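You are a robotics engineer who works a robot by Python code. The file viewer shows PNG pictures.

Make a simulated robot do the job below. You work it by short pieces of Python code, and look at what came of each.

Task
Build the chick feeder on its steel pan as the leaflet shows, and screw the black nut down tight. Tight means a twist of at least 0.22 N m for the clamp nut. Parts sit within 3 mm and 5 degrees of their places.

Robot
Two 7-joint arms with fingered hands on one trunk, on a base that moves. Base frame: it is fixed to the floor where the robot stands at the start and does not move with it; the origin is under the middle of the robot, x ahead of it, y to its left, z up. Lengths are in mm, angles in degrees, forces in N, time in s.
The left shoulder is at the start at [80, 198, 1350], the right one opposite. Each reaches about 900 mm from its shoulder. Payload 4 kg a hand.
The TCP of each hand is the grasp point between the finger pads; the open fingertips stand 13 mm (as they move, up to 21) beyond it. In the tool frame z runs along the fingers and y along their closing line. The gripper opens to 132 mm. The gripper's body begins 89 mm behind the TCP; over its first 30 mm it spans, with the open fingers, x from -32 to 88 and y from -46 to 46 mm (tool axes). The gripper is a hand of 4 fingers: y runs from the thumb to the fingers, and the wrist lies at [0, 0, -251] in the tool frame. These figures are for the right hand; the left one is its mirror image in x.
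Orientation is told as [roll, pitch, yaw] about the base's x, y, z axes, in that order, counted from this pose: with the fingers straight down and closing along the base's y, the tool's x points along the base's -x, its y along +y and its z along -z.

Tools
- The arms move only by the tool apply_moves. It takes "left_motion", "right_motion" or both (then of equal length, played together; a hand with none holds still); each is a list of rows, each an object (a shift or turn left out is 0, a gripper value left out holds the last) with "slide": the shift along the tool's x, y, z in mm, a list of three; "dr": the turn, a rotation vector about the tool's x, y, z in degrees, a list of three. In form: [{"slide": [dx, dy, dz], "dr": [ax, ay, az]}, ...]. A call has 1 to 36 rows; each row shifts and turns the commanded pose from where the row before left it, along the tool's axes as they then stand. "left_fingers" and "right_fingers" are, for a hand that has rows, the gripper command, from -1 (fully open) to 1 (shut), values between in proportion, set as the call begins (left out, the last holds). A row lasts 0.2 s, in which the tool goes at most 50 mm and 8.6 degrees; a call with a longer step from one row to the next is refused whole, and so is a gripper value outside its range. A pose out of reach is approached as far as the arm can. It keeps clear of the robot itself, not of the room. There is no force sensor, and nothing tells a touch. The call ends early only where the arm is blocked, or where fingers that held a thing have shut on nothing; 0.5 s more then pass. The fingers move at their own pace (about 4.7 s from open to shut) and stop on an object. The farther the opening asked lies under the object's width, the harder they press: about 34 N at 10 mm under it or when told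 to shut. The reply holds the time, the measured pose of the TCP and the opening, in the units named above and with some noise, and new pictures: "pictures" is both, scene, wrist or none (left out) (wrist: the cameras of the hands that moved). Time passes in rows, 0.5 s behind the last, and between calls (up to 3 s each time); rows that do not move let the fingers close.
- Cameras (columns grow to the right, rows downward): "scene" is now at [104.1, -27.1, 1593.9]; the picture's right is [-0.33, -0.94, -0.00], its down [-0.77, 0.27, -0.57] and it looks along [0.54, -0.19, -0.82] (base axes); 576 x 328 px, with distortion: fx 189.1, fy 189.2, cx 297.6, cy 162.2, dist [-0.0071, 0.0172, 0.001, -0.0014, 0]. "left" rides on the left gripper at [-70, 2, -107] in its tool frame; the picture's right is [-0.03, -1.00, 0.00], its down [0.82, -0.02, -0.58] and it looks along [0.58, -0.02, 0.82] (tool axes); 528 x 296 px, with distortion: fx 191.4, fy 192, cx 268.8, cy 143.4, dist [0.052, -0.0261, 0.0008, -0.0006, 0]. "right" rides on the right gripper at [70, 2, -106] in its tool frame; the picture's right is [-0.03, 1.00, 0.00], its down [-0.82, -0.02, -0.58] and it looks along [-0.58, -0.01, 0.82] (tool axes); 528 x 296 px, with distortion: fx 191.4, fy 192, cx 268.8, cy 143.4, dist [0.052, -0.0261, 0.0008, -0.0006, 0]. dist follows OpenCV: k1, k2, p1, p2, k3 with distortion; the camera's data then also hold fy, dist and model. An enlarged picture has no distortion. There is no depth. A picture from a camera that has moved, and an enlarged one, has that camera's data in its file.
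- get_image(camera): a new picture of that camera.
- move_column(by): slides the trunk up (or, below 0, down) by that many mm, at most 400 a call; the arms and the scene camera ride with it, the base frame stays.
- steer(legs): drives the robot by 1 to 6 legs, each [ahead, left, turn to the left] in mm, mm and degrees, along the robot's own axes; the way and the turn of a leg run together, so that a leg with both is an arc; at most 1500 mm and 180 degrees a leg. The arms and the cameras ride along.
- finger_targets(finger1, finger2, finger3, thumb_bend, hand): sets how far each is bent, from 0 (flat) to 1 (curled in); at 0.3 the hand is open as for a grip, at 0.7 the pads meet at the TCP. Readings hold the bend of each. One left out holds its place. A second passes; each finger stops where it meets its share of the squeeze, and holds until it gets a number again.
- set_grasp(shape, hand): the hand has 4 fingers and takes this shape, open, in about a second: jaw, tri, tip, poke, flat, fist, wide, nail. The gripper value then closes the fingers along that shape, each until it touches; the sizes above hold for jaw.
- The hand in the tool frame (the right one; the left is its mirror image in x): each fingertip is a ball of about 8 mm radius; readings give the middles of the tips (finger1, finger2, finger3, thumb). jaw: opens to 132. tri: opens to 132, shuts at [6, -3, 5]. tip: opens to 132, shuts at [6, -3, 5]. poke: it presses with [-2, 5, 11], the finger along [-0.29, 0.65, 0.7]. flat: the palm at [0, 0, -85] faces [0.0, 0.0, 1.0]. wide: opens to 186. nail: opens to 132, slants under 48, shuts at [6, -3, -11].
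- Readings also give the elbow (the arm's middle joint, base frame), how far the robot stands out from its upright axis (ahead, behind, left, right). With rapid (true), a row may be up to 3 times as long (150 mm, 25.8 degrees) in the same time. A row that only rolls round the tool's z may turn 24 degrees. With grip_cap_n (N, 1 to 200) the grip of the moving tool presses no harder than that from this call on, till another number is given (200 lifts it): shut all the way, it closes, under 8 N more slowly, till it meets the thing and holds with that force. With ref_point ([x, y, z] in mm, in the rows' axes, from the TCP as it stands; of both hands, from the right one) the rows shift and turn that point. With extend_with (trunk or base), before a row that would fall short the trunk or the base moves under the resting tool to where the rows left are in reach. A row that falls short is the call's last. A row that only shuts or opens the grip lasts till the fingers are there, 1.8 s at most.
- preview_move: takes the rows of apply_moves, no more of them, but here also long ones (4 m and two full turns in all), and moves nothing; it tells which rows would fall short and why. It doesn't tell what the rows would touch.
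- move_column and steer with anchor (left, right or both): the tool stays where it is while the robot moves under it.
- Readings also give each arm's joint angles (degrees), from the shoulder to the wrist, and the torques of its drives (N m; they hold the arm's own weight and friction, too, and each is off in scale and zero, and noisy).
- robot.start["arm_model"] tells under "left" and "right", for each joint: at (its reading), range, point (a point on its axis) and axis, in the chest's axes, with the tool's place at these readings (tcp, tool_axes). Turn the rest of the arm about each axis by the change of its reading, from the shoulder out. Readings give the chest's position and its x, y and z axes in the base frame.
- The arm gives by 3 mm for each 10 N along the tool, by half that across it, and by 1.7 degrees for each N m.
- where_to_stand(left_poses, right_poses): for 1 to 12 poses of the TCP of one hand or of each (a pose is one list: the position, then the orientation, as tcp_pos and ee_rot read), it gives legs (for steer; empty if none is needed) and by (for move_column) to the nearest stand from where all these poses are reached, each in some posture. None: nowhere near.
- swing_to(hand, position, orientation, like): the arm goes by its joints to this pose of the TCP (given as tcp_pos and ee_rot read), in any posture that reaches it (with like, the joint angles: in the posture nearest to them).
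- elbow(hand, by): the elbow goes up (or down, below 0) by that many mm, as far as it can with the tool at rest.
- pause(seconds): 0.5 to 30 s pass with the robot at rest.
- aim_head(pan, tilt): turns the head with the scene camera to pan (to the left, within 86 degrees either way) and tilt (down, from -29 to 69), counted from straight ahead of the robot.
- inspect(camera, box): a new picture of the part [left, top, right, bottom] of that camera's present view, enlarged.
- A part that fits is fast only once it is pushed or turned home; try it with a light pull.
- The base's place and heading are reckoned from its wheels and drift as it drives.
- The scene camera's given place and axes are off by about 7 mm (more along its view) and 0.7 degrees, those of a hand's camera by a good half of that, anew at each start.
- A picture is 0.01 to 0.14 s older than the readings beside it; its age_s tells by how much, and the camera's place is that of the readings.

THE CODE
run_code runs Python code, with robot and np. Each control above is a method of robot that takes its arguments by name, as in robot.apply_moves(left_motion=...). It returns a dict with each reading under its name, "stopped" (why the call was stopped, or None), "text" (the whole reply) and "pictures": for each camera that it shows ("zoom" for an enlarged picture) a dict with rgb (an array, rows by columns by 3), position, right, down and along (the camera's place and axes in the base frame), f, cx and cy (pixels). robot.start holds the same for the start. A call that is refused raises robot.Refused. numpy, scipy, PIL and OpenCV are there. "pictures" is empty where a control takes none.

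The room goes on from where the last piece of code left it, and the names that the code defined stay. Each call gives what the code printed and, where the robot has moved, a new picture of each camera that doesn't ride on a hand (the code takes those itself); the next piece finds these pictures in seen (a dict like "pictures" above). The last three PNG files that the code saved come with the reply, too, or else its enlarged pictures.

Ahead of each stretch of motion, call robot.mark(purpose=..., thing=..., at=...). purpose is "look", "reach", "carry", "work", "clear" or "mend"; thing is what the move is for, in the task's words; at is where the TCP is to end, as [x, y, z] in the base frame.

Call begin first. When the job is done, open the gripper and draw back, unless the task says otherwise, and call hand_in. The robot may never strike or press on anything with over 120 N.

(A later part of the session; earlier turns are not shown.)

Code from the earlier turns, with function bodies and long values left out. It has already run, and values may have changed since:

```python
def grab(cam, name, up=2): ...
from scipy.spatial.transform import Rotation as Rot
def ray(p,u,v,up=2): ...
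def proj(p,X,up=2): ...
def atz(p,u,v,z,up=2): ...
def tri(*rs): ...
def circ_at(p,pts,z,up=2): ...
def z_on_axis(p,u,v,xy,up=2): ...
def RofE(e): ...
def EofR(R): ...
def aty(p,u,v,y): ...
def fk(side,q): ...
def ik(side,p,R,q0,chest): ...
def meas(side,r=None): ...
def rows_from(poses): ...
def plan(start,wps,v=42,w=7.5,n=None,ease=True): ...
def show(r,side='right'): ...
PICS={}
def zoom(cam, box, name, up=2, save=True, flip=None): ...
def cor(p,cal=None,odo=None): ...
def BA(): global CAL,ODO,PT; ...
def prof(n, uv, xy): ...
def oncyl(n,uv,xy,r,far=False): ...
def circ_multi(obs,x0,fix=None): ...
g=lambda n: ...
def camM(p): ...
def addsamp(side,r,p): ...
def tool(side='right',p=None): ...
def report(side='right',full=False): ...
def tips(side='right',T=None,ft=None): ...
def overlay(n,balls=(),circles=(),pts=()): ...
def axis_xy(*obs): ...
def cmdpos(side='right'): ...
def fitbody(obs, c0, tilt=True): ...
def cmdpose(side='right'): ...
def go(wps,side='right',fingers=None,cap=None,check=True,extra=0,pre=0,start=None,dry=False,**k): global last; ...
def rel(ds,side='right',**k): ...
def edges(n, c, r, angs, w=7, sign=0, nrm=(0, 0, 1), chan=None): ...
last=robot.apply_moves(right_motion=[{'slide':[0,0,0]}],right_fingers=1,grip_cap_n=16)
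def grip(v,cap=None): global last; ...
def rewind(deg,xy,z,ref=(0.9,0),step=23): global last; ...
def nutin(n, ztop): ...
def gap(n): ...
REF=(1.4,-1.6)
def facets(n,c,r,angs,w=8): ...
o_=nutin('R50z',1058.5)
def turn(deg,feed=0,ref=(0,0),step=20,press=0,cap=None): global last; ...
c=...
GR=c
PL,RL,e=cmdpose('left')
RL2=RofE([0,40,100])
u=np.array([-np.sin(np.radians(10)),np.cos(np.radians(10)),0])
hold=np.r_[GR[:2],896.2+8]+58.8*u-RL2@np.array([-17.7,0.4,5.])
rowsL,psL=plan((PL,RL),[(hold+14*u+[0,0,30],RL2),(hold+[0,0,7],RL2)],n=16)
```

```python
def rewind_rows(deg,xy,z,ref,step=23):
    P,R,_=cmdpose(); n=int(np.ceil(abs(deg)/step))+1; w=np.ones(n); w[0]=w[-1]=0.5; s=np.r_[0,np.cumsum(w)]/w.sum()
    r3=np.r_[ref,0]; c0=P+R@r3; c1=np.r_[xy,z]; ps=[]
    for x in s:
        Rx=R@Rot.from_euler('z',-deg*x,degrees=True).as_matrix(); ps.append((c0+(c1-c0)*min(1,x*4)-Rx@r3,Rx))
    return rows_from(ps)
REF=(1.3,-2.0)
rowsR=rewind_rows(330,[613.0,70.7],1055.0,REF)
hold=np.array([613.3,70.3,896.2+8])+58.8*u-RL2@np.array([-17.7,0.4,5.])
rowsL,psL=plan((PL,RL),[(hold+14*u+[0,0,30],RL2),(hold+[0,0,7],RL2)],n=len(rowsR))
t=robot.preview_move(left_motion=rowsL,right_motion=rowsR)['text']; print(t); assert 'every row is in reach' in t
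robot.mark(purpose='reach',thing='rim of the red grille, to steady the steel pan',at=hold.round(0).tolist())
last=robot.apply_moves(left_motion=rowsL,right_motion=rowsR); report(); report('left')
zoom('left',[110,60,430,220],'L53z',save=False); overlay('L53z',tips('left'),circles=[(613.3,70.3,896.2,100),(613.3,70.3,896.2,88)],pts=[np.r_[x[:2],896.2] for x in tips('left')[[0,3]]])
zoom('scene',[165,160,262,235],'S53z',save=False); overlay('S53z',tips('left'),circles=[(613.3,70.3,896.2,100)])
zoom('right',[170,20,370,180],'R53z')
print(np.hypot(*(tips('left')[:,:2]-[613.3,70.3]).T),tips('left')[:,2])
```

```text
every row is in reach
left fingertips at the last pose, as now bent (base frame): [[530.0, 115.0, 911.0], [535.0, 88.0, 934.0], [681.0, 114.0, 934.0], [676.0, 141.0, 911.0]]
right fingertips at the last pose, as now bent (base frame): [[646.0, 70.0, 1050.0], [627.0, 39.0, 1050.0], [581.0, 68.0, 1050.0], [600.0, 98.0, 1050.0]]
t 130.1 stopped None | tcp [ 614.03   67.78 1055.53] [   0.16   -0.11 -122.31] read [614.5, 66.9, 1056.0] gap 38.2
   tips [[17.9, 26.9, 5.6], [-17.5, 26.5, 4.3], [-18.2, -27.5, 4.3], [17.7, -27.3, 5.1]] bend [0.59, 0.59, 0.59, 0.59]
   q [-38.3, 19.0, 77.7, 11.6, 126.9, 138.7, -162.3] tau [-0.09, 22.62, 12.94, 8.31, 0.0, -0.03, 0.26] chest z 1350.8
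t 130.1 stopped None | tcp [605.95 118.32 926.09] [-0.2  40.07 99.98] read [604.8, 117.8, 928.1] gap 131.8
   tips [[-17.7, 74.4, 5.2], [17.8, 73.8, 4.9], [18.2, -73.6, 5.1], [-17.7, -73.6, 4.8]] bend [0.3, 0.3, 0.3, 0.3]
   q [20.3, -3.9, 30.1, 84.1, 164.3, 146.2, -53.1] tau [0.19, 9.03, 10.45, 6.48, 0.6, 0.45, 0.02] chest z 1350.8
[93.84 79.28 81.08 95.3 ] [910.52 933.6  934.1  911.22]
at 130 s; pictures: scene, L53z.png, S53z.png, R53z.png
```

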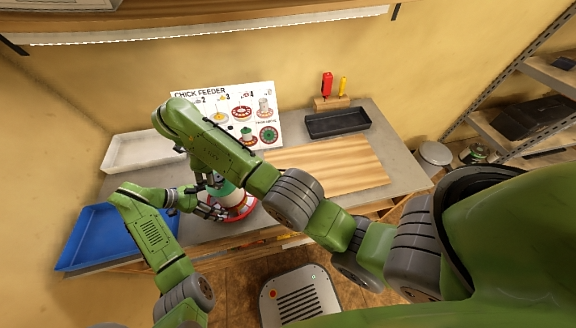

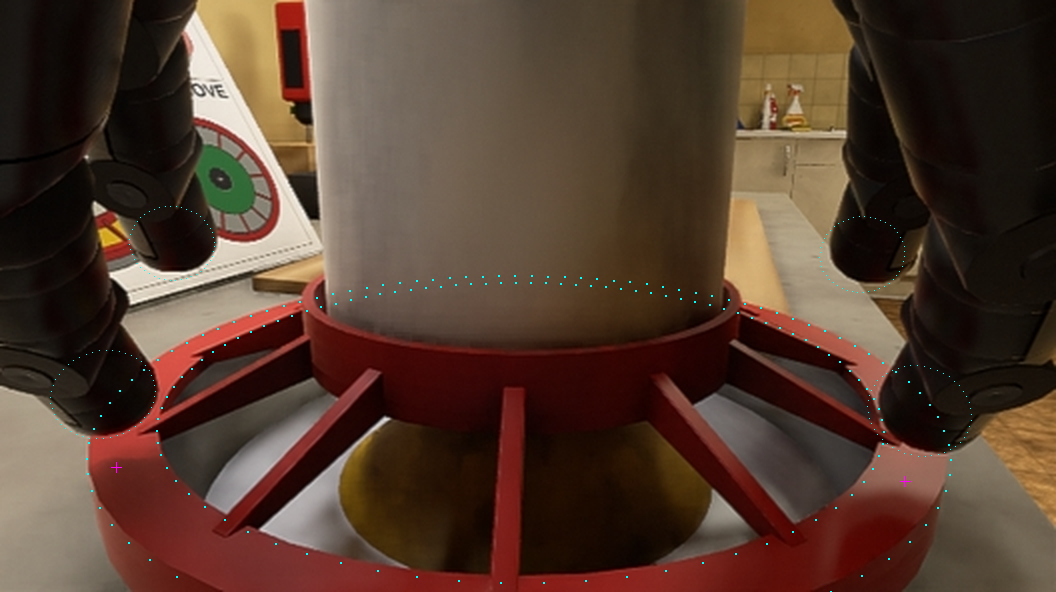

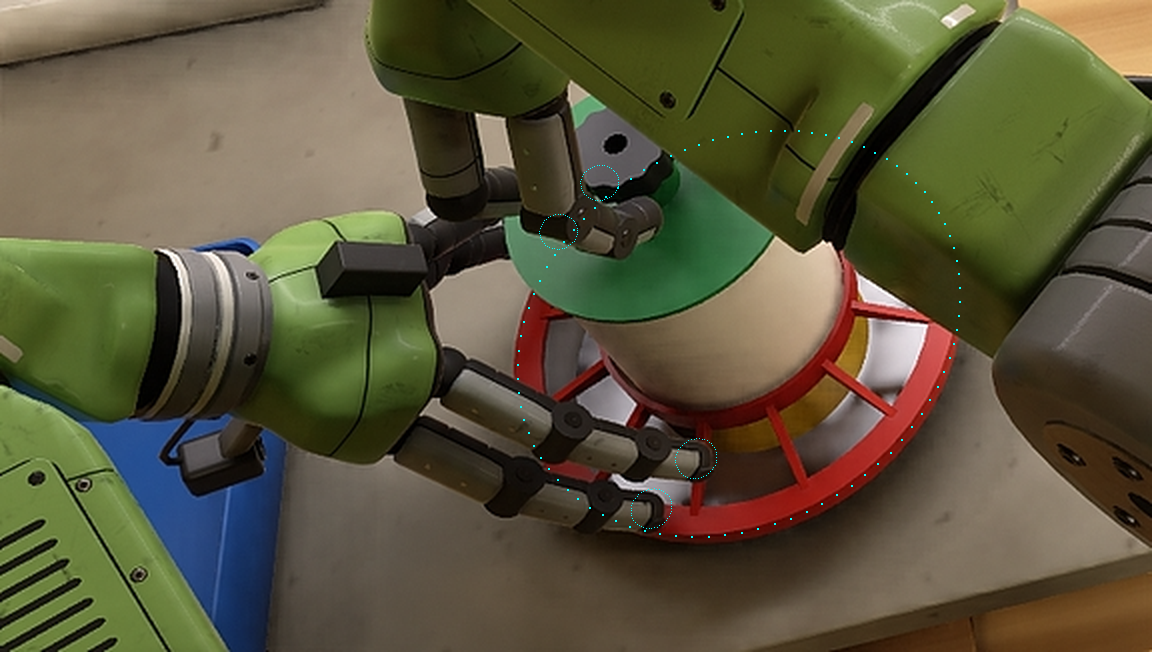

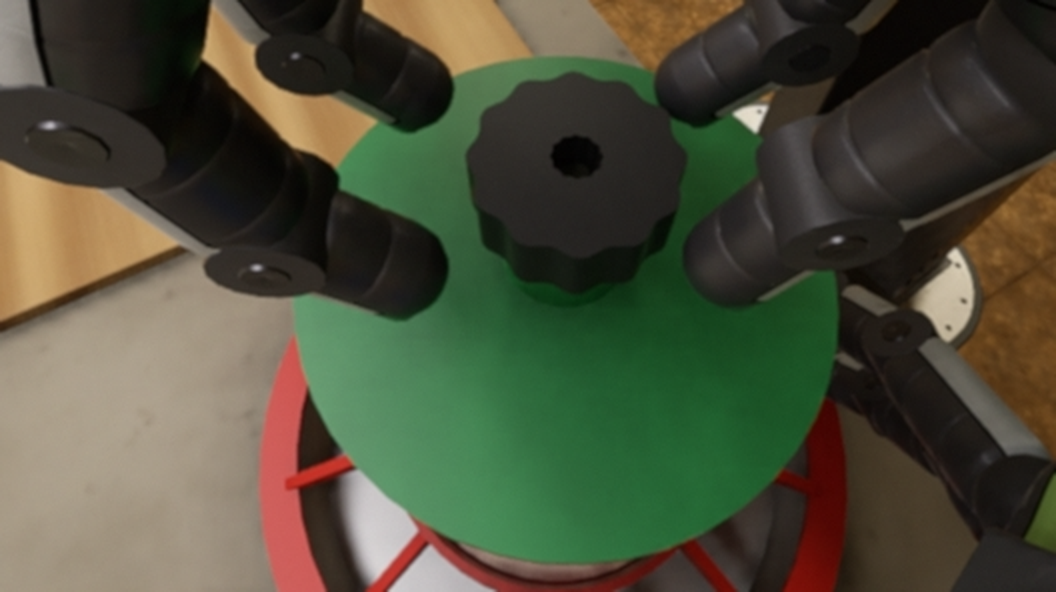

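```python
robot.mark(purpose='work',thing='steady the steel pan by the grille rim',at=(hold-[0,0,6]).round(0).tolist())
rel([[-0.5,0,-13.5]],side='left',v=5)
zoom('left',[110,60,430,220],'L54z')
robot.mark(purpose='work',thing='black nut',at=[614,70,1053])
grip(1,cap=22); report('left')
zoom('left',[110,60,430,220],'L55z')
zoom('right',[170,20,370,180],'R55z')
```

```text
4 rows; aim [604.75 117.99 912.73]
t 131.4 stopped None | tcp [606.46 116.63 916.87] [ -0.19  39.97 100.09] read [604.9, 118.0, 918.0] gap 131.8
   tips [[-17.5, 75.0, 4.9], [17.8, 73.8, 4.9], [18.2, -73.6, 5.1], [-18.0, -75.2, 4.7]] bend [0.29, 0.3, 0.3, 0.3]
   q [20.1, 1.9, 18.1, 90.5, 164.3, 146.2, -52.7] tau [-0.11, 6.24, 5.99, 3.33, -0.84, -0.65, -0.15] chest z 1350.2
t 133.8 stopped None | tcp [ 612.66   68.58 1054.82] [   0.01   -0.1  -122.36] read [613.3, 66.7, 1055.7] gap 15.8
   tips [[18.1, 15.0, 4.9], [-17.8, 4.0, 3.4], [-18.0, -6.6, 4.7], [20.1, -16.7, 4.0]] bend [0.66, 0.72, 0.71, 0.63]
   q [-38.3, 18.9, 77.4, 11.8, 127.1, 138.5, -162.1] tau [-0.64, 25.17, 15.03, 9.73, 0.12, -0.1, 0.14] chest z 1350.0
t 133.8 stopped None | tcp [606.73 116.46 915.32] [-0.41 39.94 99.94] read [605.2, 118.3, 918.3] gap 131.4
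   tips [[-17.7, 74.9, 5.0], [17.8, 73.8, 4.9], [18.2, -73.6, 5.1], [-18.4, -74.6, 4.9]] bend [0.3, 0.3, 0.3, 0.3]
   q [20.2, 3.2, 15.4, 92.4, 164.0, 146.6, -52.9] tau [0.5, 5.19, 5.35, 3.34, -0.82, -0.71, -0.07] chest z 1350.0
at 134 s; pictures: scene, L54z.png, L55z.png, R55z.png
```

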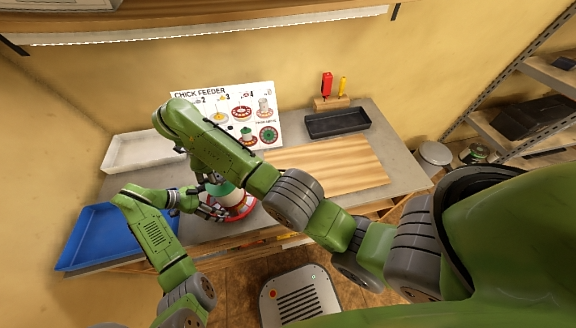

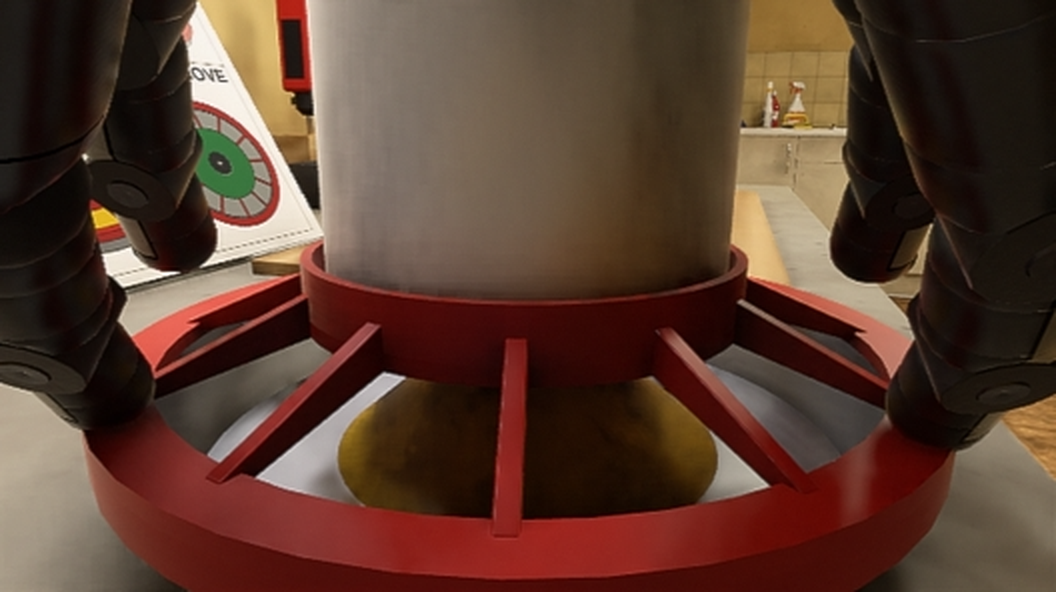

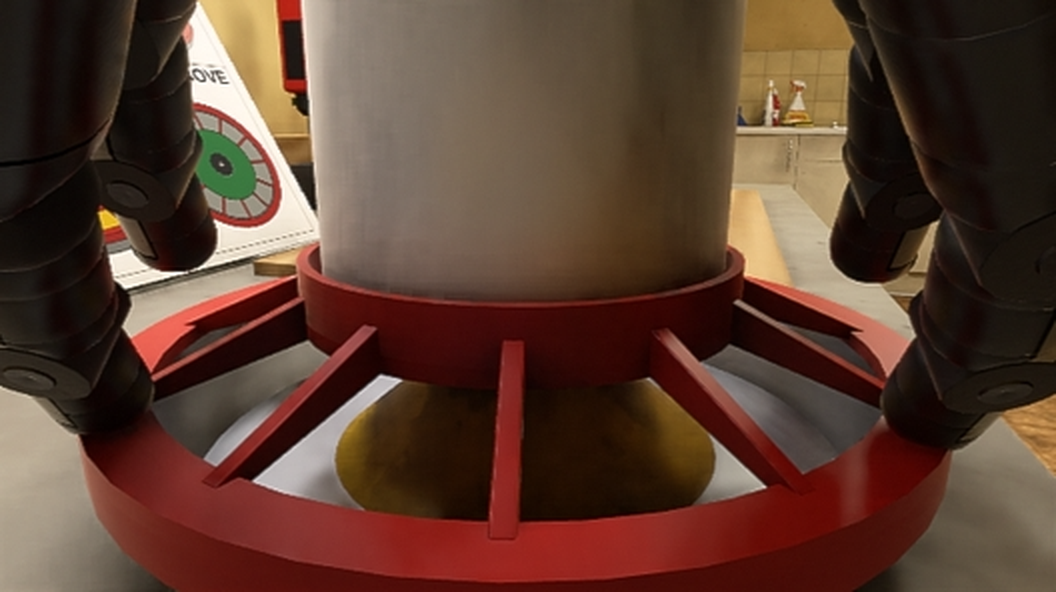

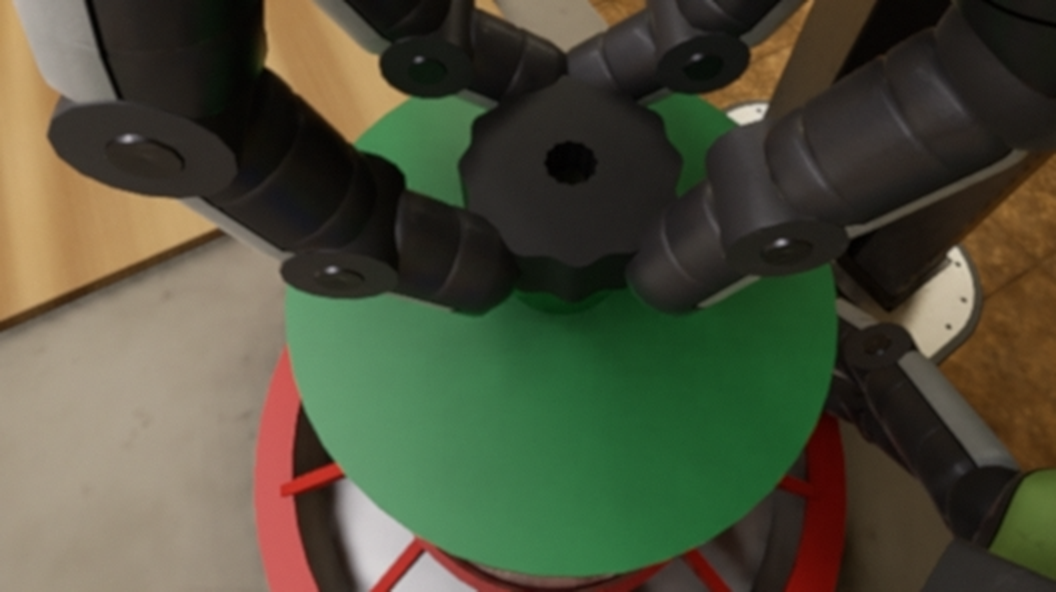

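```python
print(nutin('R55z',1056.5))
turn(300,feed=1.05,ref=(2.9,-1.6),step=18,press=2.5); report('left')
zoom('left',[110,60,430,220],'L56z')
zoom('right',[170,20,370,180],'R56z')
```

```text
(array([566.22, 158.08]), array([ 612.93,   71.02, 1056.5 ]), array([ 2.2 , -1.08, -1.68]))
t 138.1 stopped None | tcp [ 615.44   68.91 1053.97] [ -0.07  -0.3  -61.99] read [617.6, 68.8, 1053.1] gap 15.3
   tips [[18.5, 13.6, 2.9], [-17.8, 4.0, 3.4], [-17.9, -5.6, 5.3], [19.4, -16.6, 4.5]] bend [0.67, 0.72, 0.71, 0.63]
   q [-38.3, 20.6, 64.0, 29.5, 116.5, 151.7, 127.2] tau [-0.63, 21.76, 12.86, 7.97, 0.5, -0.05, 0.24] chest z 1350.6
t 138.1 stopped None | tcp [607.76 117.35 917.02] [-0.35 39.76 99.91] read [605.5, 120.3, 918.2] gap 131.8
   tips [[-17.7, 74.9, 5.0], [17.8, 73.8, 4.9], [18.2, -73.6, 5.1], [-19.0, -73.4, 5.4]] bend [0.3, 0.3, 0.3, 0.3]
   q [20.2, 3.9, 14.4, 92.9, 163.4, 147.3, -53.3] tau [-0.18, 5.1, 5.22, 3.45, -0.39, -0.46, -0.05] chest z 1350.6
at 138 s; pictures: scene, L56z.png, R56z.png
```

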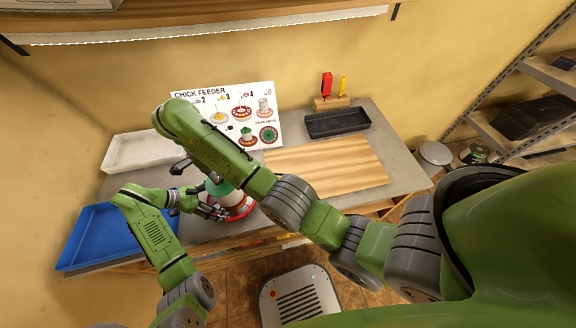

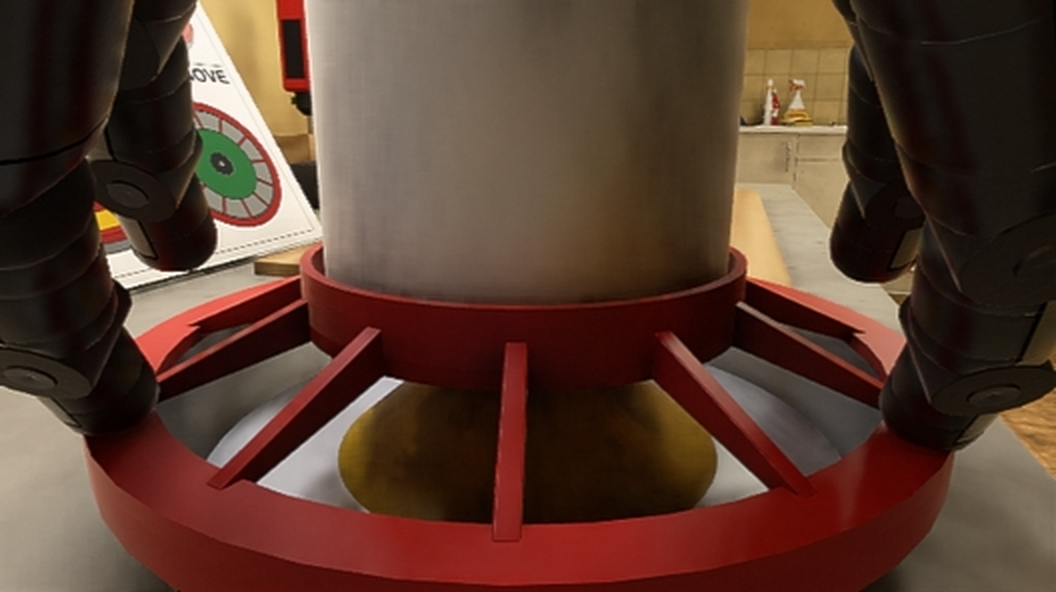

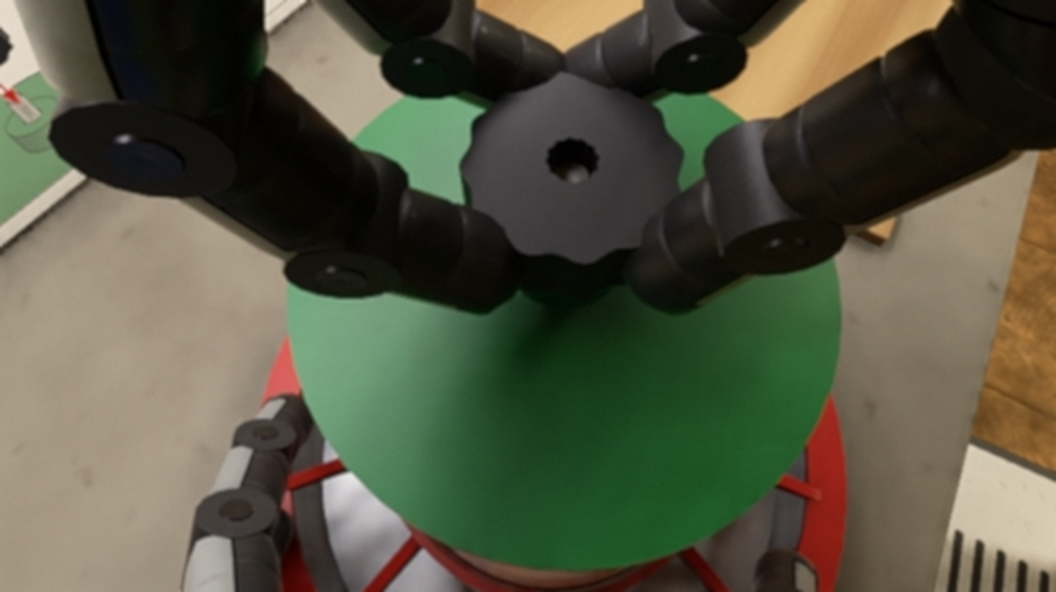

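```python
grip(0.43)
REF=(1.3,-1.6)
rewind(270,[613.8,70.4],1053.0,ref=REF)
zoom('right',[170,20,370,180],'R57z')
zoom('scene',[208,166,238,196],'S57z')
zoom('left',[110,60,430,220],'L57z')
```

```text
t 140.4 stopped None | tcp [ 617.66   69.53 1052.39] [ -0.07  -0.32 -62.09] read [617.3, 69.7, 1051.0] gap 38.4
   tips [[18.7, 26.8, 5.4], [-18.0, 26.8, 4.5], [-18.3, -26.3, 4.7], [18.0, -27.1, 5.0]] bend [0.59, 0.59, 0.58, 0.58]
   q [-38.3, 20.8, 63.5, 29.8, 116.6, 151.5, 127.4] tau [0.09, 23.7, 13.02, 8.72, 0.1, -0.15, 0.25] chest z 1350.8
t 143.5 stopped None | tcp [ 613.39   70.4  1053.24] [   0.02    0.21 -151.86] read [613.6, 68.6, 1053.3] gap 38.4
   tips [[18.7, 26.8, 5.4], [-18.0, 26.8, 4.5], [-18.3, -26.3, 4.7], [18.0, -27.1, 5.0]] bend [0.59, 0.59, 0.58, 0.58]
   q [-38.3, 18.8, 76.6, 13.3, 126.8, 139.1, -132.8] tau [0.32, 22.35, 13.12, 8.86, -0.01, -0.11, 0.21] chest z 1348.2
at 143 s; pictures: scene, R57z.png, S57z.png, L57z.png
```

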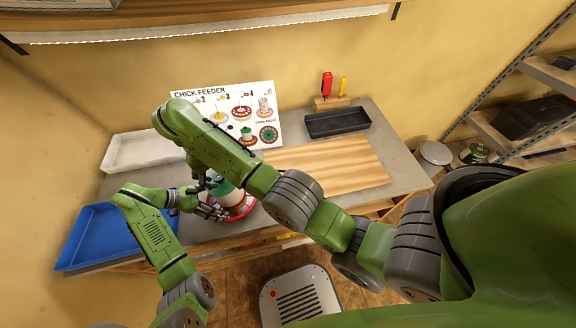

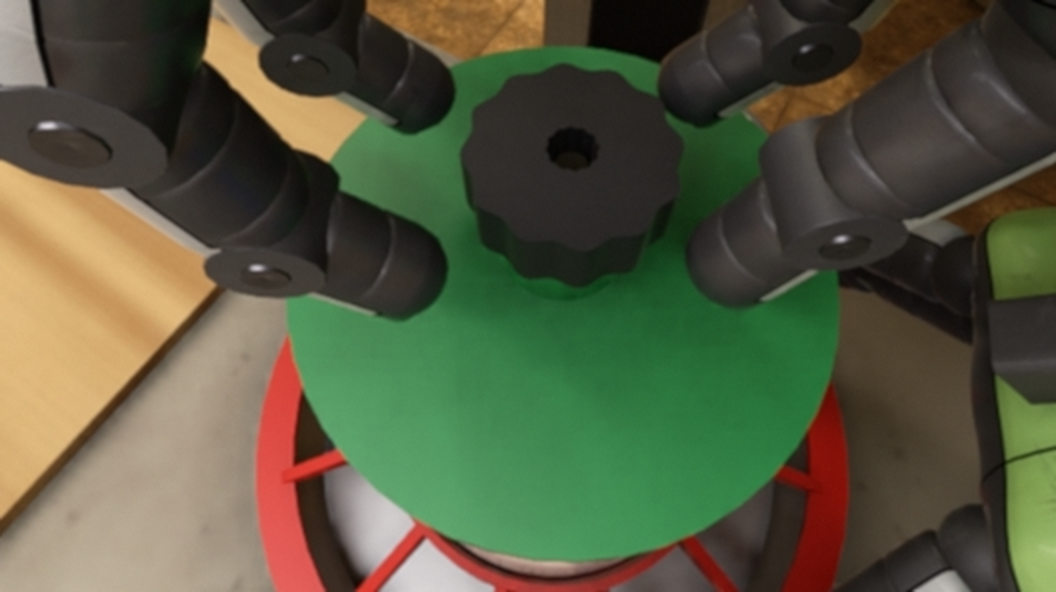

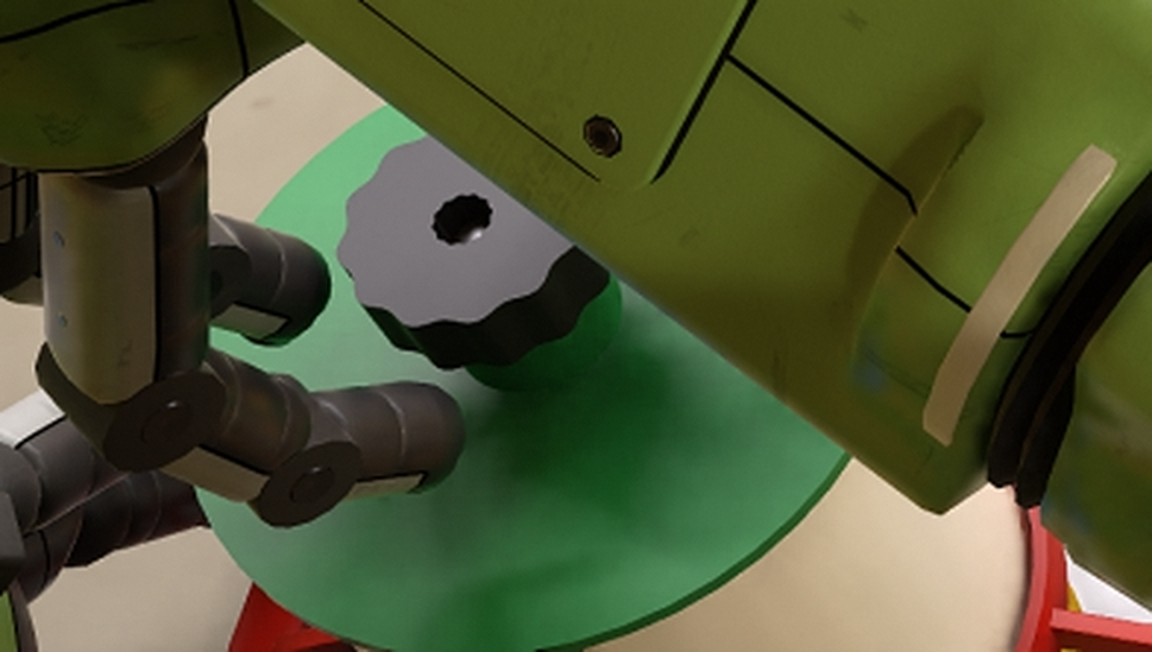

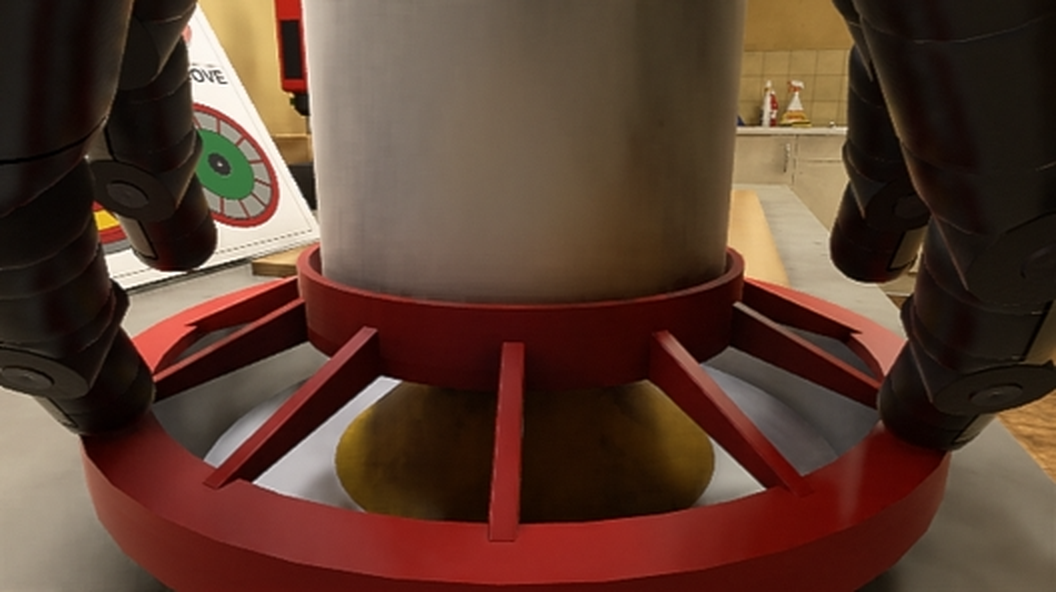

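```python
grip(1,cap=24)
zoom('right',[170,20,370,180],'R58z')
tot=0; LOG=[]
for i,a in enumerate([50,25,20,20,20,20]):
    turn(a,feed=a/360*1.25,ref=REF,step=13,press=2.5 if i==0 else 0); tot+=a
    tq=last['right_joint torques'][6]; LOG.append((tot,tq)); print('== total',tot,'tau7',tq)
    if tq>0.34 or tq<0.08 or last['stopped']: break
zoom('right',[170,20,370,180],'R59z')
zoom('left',[110,60,430,220],'L59z')
```

```text
t 145.4 stopped None | tcp [ 611.91   68.35 1052.43] [   0.12    0.13 -152.12] read [612.5, 68.7, 1051.8] gap 15.7
   tips [[18.0, 13.7, 4.6], [-17.2, 9.1, 4.3], [-18.6, -11.3, 4.6], [19.6, -16.3, 3.9]] bend [0.67, 0.7, 0.69, 0.64]
   q [-38.4, 18.7, 76.6, 13.3, 126.7, 139.0, -132.6] tau [0.17, 24.81, 14.83, 9.63, 0.08, -0.24, 0.26] chest z 1348.2
t 146.9 stopped None | tcp [ 611.18   70.58 1051.84] [  0.     0.21 157.87] read [611.4, 70.0, 1051.6] gap 15.0
   tips [[18.0, 13.7, 4.6], [-18.1, 5.4, 3.9], [-17.8, -8.6, 3.0], [20.0, -15.0, 4.0]] bend [0.67, 0.71, 0.7, 0.64]
   q [-38.6, 18.5, 69.4, 24.7, 120.3, 147.2, -88.7] tau [1.58, 23.3, 13.03, 8.35, -0.24, -0.28, 0.23] chest z 1348.2
== total 50 tau7 0.23
t 147.8 stopped None | tcp [ 611.15   71.34 1051.18] [  0.15   0.17 133.  ] read [611.2, 71.3, 1051.3] gap 15.2
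   tips [[18.8, 13.3, 4.0], [-18.1, 5.4, 3.9], [-17.8, -8.6, 3.0], [19.6, -15.6, 4.0]] bend [0.68, 0.71, 0.7, 0.64]
   q [-38.7, 18.8, 66.7, 27.7, 118.5, 149.3, -65.4] tau [1.95, 22.12, 12.87, 7.45, -0.74, -0.26, 0.27] chest z 1351.4
== total 75 tau7 0.27
t 148.8 stopped None | tcp [ 611.85   73.19 1051.1 ] [  0.02   0.08 112.71] read [611.2, 71.5, 1050.8] gap 15.3
   tips [[18.8, 13.3, 4.0], [-18.1, 5.4, 3.9], [-17.8, -8.6, 3.0], [19.6, -15.6, 4.0]] bend [0.68, 0.71, 0.7, 0.64]
   q [-38.7, 19.3, 64.9, 30.1, 116.6, 151.8, -47.2] tau [2.11, 21.63, 12.26, 8.13, -0.48, -0.14, 0.24] chest z 1349.6
== total 95 tau7 0.24
t 149.7 stopped None | tcp [ 612.04   74.3  1051.26] [-0.09  0.28 92.9 ] read [612.3, 73.3, 1050.2] gap 15.1
   tips [[18.8, 13.3, 4.0], [-18.1, 5.4, 3.9], [-17.8, -8.6, 3.0], [19.6, -15.6, 4.0]] bend [0.68, 0.71, 0.7, 0.64]
   q [-38.9, 19.6, 64.9, 29.0, 117.8, 150.1, -25.8] tau [0.83, 21.68, 12.68, 7.57, -0.59, -0.13, 0.33] chest z 1351.6
== total 115 tau7 0.33
t 150.6 stopped None | tcp [ 613.71   74.08 1051.5 ] [-0.13  0.09 73.13] read [612.9, 73.1, 1049.9] gap 15.7
   tips [[18.8, 13.3, 4.0], [-18.1, 5.4, 3.9], [-17.8, -8.6, 3.0], [18.8, -15.5, 4.1]] bend [0.68, 0.71, 0.7, 0.64]
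   q [-38.8, 19.8, 62.8, 31.9, 116.2, 152.1, -7.7] tau [1.51, 22.13, 12.46, 7.97, -0.48, -0.21, 0.28] chest z 1352.9
== total 135 tau7 0.28
t 151.5 stopped None | tcp [ 613.58   73.97 1050.88] [-0.01 -0.15 52.82] read [613.9, 73.1, 1051.2] gap 15.7
   tips [[18.8, 13.3, 4.0], [-17.9, 7.5, 2.8], [-17.8, -8.6, 3.0], [18.8, -15.5, 4.1]] bend [0.68, 0.71, 0.7, 0.64]
   q [-38.7, 19.8, 64.3, 30.0, 117.7, 150.6, 13.7] tau [1.76, 22.96, 12.96, 7.72, -0.56, -0.13, 0.29] chest z 1352.5
== total 155 tau7 0.29
at 151 s; pictures: scene, R58z.png, R59z.png, L59z.png
```

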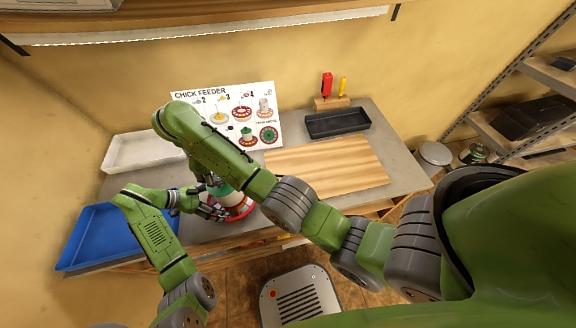

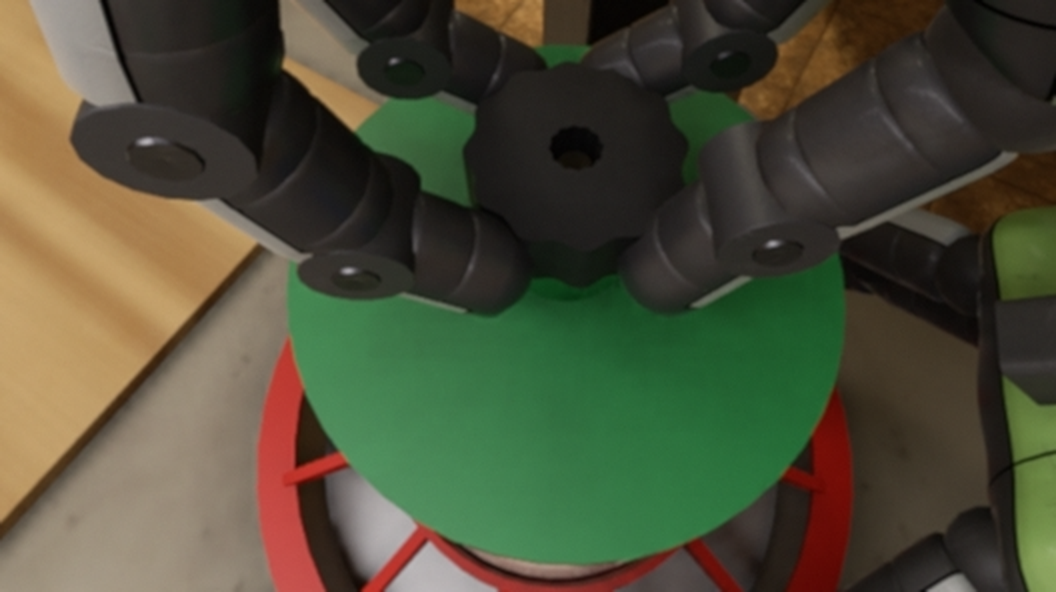

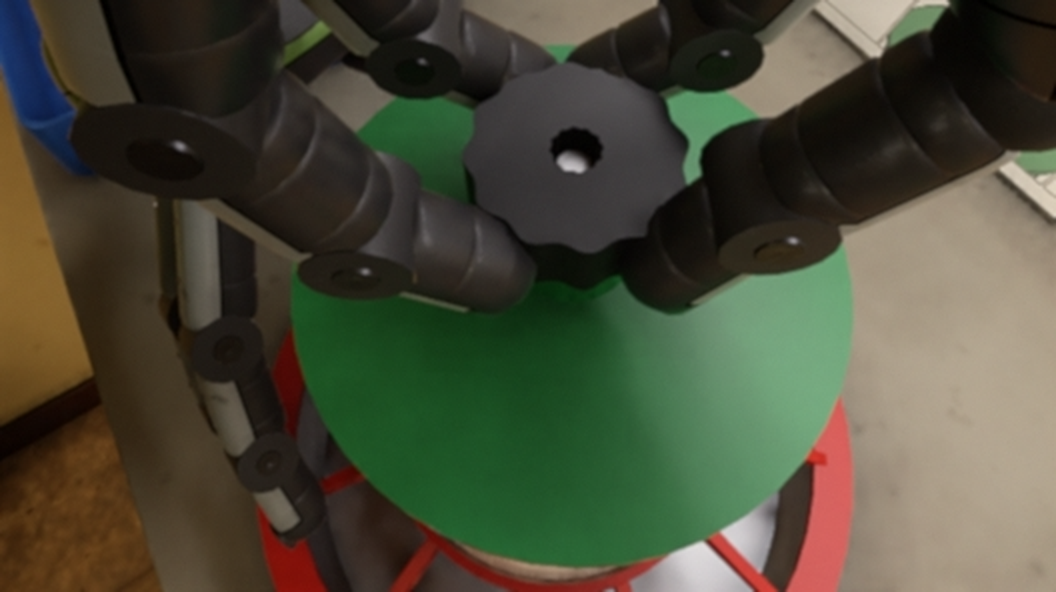

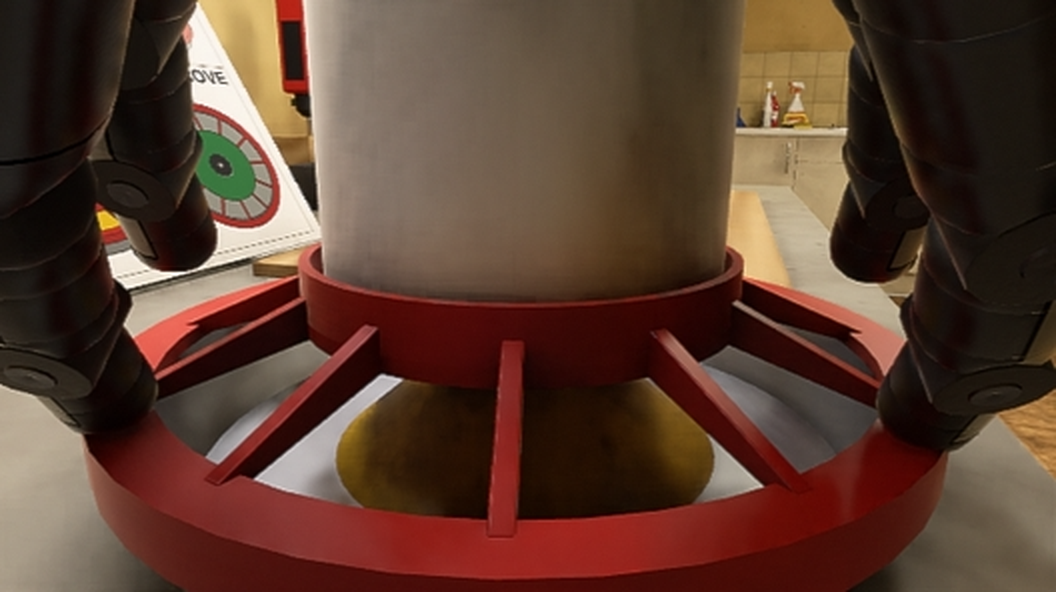

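```python
for i,a in enumerate([20,20,20,20,20,20]):
    turn(a,feed=a/360*1.25,ref=(1.3,-2.2),step=13); tot+=a
    tq=last['right_joint torques'][6]; LOG.append((tot,tq)); print('== total',tot,'tau7',tq)
    if tq>0.38 or tq<0.08 or last['stopped']: break
zoom('right',[170,20,370,180],'R60z')
zoom('left',[110,60,430,220],'L60z')
```

```text
t 152.4 stopped None | tcp [ 615.27   73.36 1050.17] [-0.1   0.03 32.8 ] read [614.3, 71.7, 1050.6] gap 15.6
   tips [[18.8, 13.3, 4.0], [-17.9, 7.5, 2.8], [-17.2, -9.1, 4.4], [18.8, -15.5, 4.1]] bend [0.68, 0.71, 0.7, 0.64]
   q [-38.7, 20.3, 63.7, 30.0, 117.0, 151.3, 33.0] tau [0.83, 19.41, 12.38, 7.07, -0.27, 0.23, 0.21] chest z 1351.2
== total 175 tau7 0.21
t 153.3 stopped None | tcp [ 615.01   73.08 1050.97] [-0.29  0.04 13.01] read [615.8, 71.9, 1049.9] gap 15.6
   tips [[18.8, 13.3, 4.0], [-18.7, 5.7, 3.2], [-17.2, -9.1, 4.4], [18.8, -15.5, 4.1]] bend [0.68, 0.71, 0.7, 0.64]
   q [-38.7, 20.7, 63.4, 29.6, 117.2, 150.8, 53.3] tau [-1.44, 20.87, 11.9, 7.8, 0.52, 0.5, 0.22] chest z 1352.0
== total 195 tau7 0.22
t 154.2 stopped None | tcp [ 614.59   71.82 1051.89] [-0.17 -0.07 -7.19] read [615.7, 71.9, 1049.5] gap 16.4
   tips [[17.9, 11.8, 4.7], [-17.2, 4.2, 3.2], [-18.8, -7.5, 4.1], [19.6, -16.7, 4.5]] bend [0.68, 0.72, 0.7, 0.63]
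   q [-38.6, 20.5, 63.1, 30.1, 117.6, 150.5, 73.6] tau [-1.83, 21.45, 12.92, 7.54, 0.7, 0.48, 0.35] chest z 1352.1
== total 215 tau7 0.35
t 155.1 stopped None | tcp [ 615.71   71.02 1050.97] [ -0.22   0.12 -26.96] read [616.3, 70.9, 1050.8] gap 16.5
   tips [[17.9, 11.8, 4.7], [-17.2, 4.2, 3.2], [-17.6, -8.1, 3.4], [18.1, -17.7, 3.6]] bend [0.68, 0.72, 0.71, 0.63]
   q [-38.5, 20.7, 61.9, 32.0, 115.7, 152.9, 91.3] tau [-1.97, 24.29, 12.9, 8.42, 0.56, 0.29, 0.37] chest z 1351.6
== total 235 tau7 0.37
t 156.0 stopped None | tcp [ 615.25   69.35 1051.47] [ -0.18  -0.21 -46.72] read [616.5, 70.5, 1050.8] gap 16.6
   tips [[17.9, 11.8, 4.7], [-17.2, 4.2, 3.2], [-17.6, -8.1, 3.4], [18.1, -17.7, 3.6]] bend [0.68, 0.72, 0.71, 0.63]
   q [-38.5, 20.3, 64.1, 29.3, 117.6, 150.4, 113.2] tau [-2.27, 23.87, 12.52, 9.83, 0.83, 0.61, 0.35] chest z 1351.3
== total 255 tau7 0.35
t 156.9 stopped None | tcp [ 615.46   68.64 1050.87] [ -0.23   0.19 -66.57] read [616.2, 70.3, 1050.5] gap 16.5
   tips [[17.9, 11.8, 4.7], [-17.2, 4.2, 3.2], [-17.6, -8.1, 3.4], [18.1, -17.7, 3.6]] bend [0.68, 0.72, 0.71, 0.63]
   q [-38.2, 20.6, 61.6, 32.4, 115.7, 153.1, 130.6] tau [-0.83, 24.27, 13.71, 8.96, 0.67, 0.21, 0.56] chest z 1351.5
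== total 275 tau7 0.56
at 157 s; pictures: scene, R60z.png, L60z.png
```

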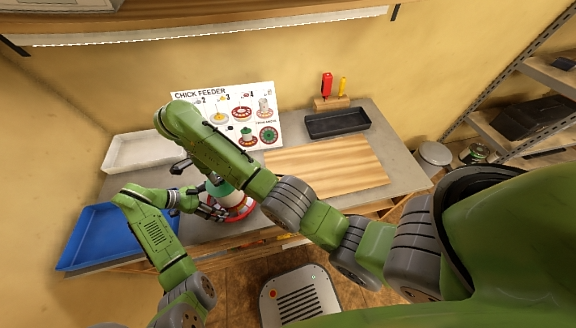

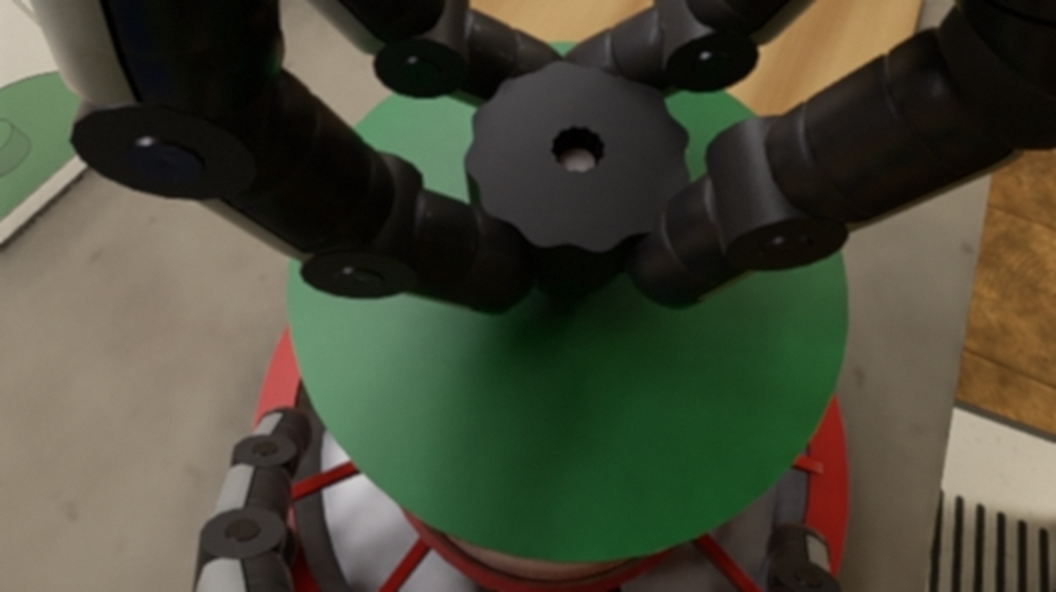

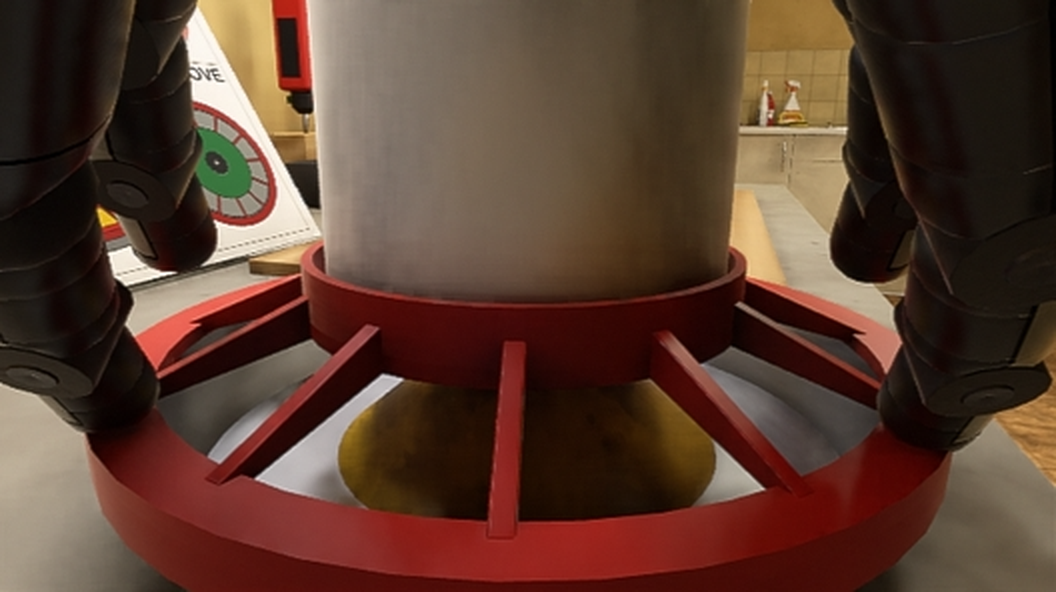

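```python
turn(12,feed=0.05,ref=(1.3,-2.2),step=6); tot+=12
T7=[last['right_joint torques'][6]]
for i in range(2):
    last=robot.pause(seconds=0.5); T7.append(last['right_joint torques'][6])
print(T7,np.mean(T7)); report(); report('left')
zoom('right',[170,20,370,180],'R61z')
zoom('left',[110,60,430,220],'L61z')
```

```text
t 157.8 stopped None | tcp [ 615.93   68.58 1051.14] [ -0.21   0.22 -78.76] read [616.7, 68.2, 1050.0] gap 16.4
   tips [[17.9, 11.8, 4.7], [-17.2, 4.2, 3.2], [-18.1, -6.7, 3.7], [18.1, -17.7, 3.6]] bend [0.68, 0.72, 0.71, 0.63]
   q [-38.1, 20.5, 61.3, 33.1, 115.2, 153.8, 142.1] tau [-1.16, 25.65, 13.95, 10.87, 0.03, 0.41, 0.46] chest z 1352.2
[0.46, 0.55, 0.55] 0.52
t 158.8 stopped None | tcp [ 615.17   69.34 1050.45] [ -0.2    0.13 -78.6 ] read [617.1, 68.3, 1050.1] gap 15.9
   tips [[17.9, 11.8, 4.7], [-17.2, 4.2, 3.2], [-18.1, -6.7, 3.7], [18.1, -17.7, 3.6]] bend [0.68, 0.72, 0.71, 0.63]
   q [-38.1, 20.2, 61.7, 33.1, 115.3, 153.6, 142.1] tau [0.12, 26.56, 15.47, 9.98, -0.09, 0.01, 0.55] chest z 1351.6
t 158.8 stopped None | tcp [605.8  117.46 915.76] [-0.04 39.83 99.59] read [607.1, 119.0, 917.3] gap 131.2
   tips [[-18.1, 74.4, 6.1], [17.8, 73.8, 4.9], [18.2, -73.6, 5.1], [-18.5, -75.3, 5.1]] bend [0.3, 0.3, 0.3, 0.3]
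   q [20.1, 6.9, 8.8, 95.9, 162.3, 148.8, -54.6] tau [-0.27, 5.86, 5.11, 2.89, -0.68, -0.38, 0.04] chest z 1351.6
at 159 s; pictures: scene, R61z.png, L61z.png
```

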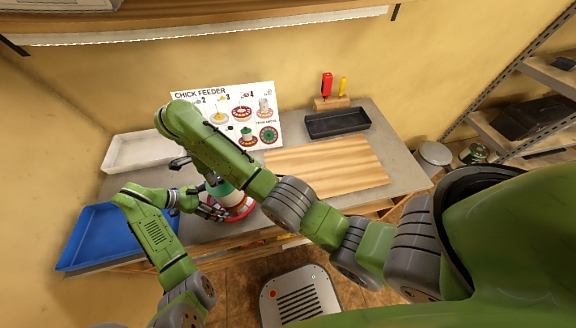

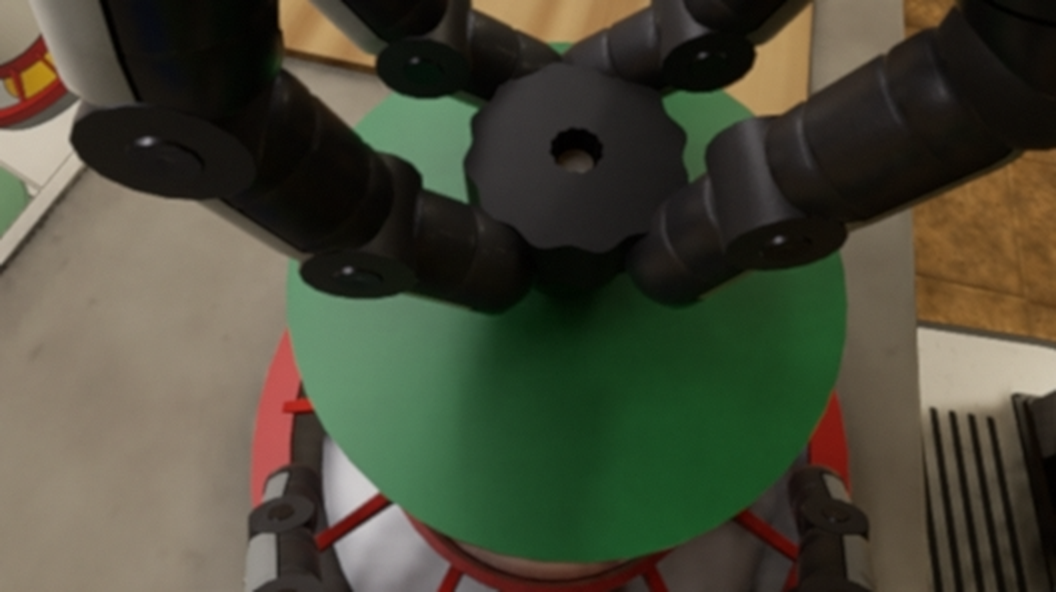

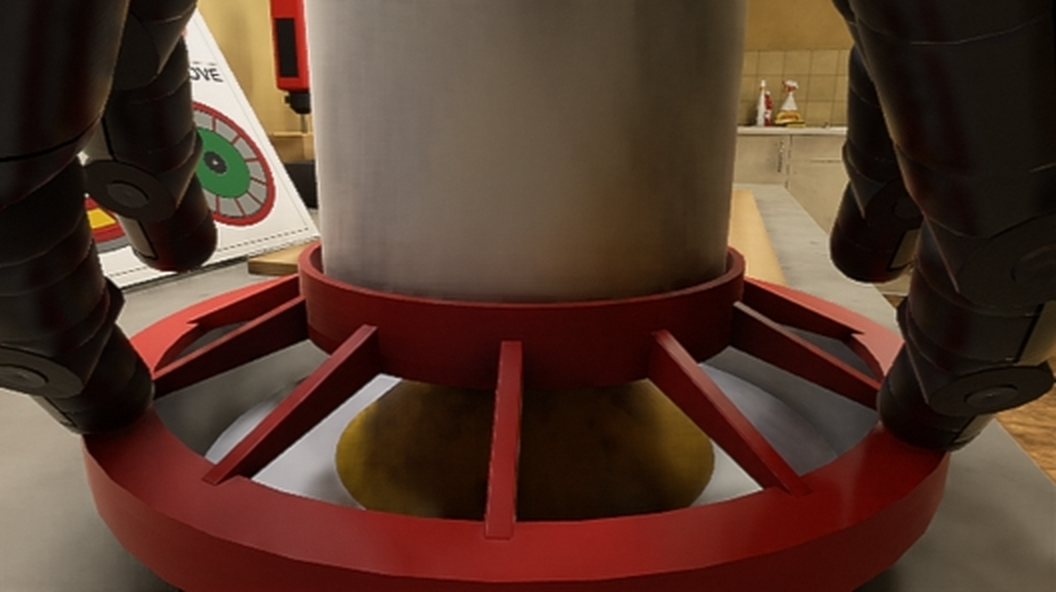

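```python
turn(18,feed=1.6,ref=(1.3,-2.2),step=6); tot+=18
T7=[last['right_joint torques'][6]]; Y=[EofR(tool()[1])[2],last['right_ee_rot'][2]]
for i in range(2):
    last=robot.pause(seconds=0.5); T7.append(last['right_joint torques'][6]); Y+=[EofR(tool()[1])[2],last['right_ee_rot'][2]]
yc=EofR(cmdpose()[1])[2]
print(T7,np.mean(T7),'lag',np.round(np.array(Y)-yc,2),(np.mean(Y)-yc)/1.7); report('left')
zoom('right',[170,20,370,180],'R62z')
zoom('left',[110,60,430,220],'L62z')
```

```text
t 160.0 stopped None | tcp [ 614.79   68.7  1051.56] [ -0.04   0.03 -96.28] read [616.5, 67.8, 1050.0] gap 15.9
   tips [[17.9, 11.8, 4.7], [-17.2, 4.2, 3.2], [-18.1, -6.7, 3.7], [18.1, -17.7, 3.6]] bend [0.68, 0.72, 0.71, 0.63]
   q [-38.2, 21.0, 58.1, 37.3, 111.5, 157.8, 156.1] tau [-0.15, 26.15, 13.99, 9.18, 0.27, 0.09, 0.74] chest z 1352.5
[0.74, 0.69, 0.74] 0.7233333333333333 lag [0.83 0.81 0.86 0.81 0.86 0.81] 0.4897982126179473
t 161.0 stopped None | tcp [605.86 117.75 915.96] [-0.11 39.73 99.6 ] read [605.1, 120.3, 918.6] gap 132.0
   tips [[-18.9, 74.3, 6.5], [17.8, 73.8, 4.9], [18.2, -73.6, 5.1], [-17.9, -74.4, 5.0]] bend [0.3, 0.3, 0.3, 0.3]
   q [20.2, 7.0, 8.8, 95.8, 162.3, 148.7, -54.5] tau [-0.86, 5.11, 4.98, 2.8, -0.3, -0.06, -0.08] chest z 1352.5
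at 161 s; pictures: scene, R62z.png, L62z.png
```

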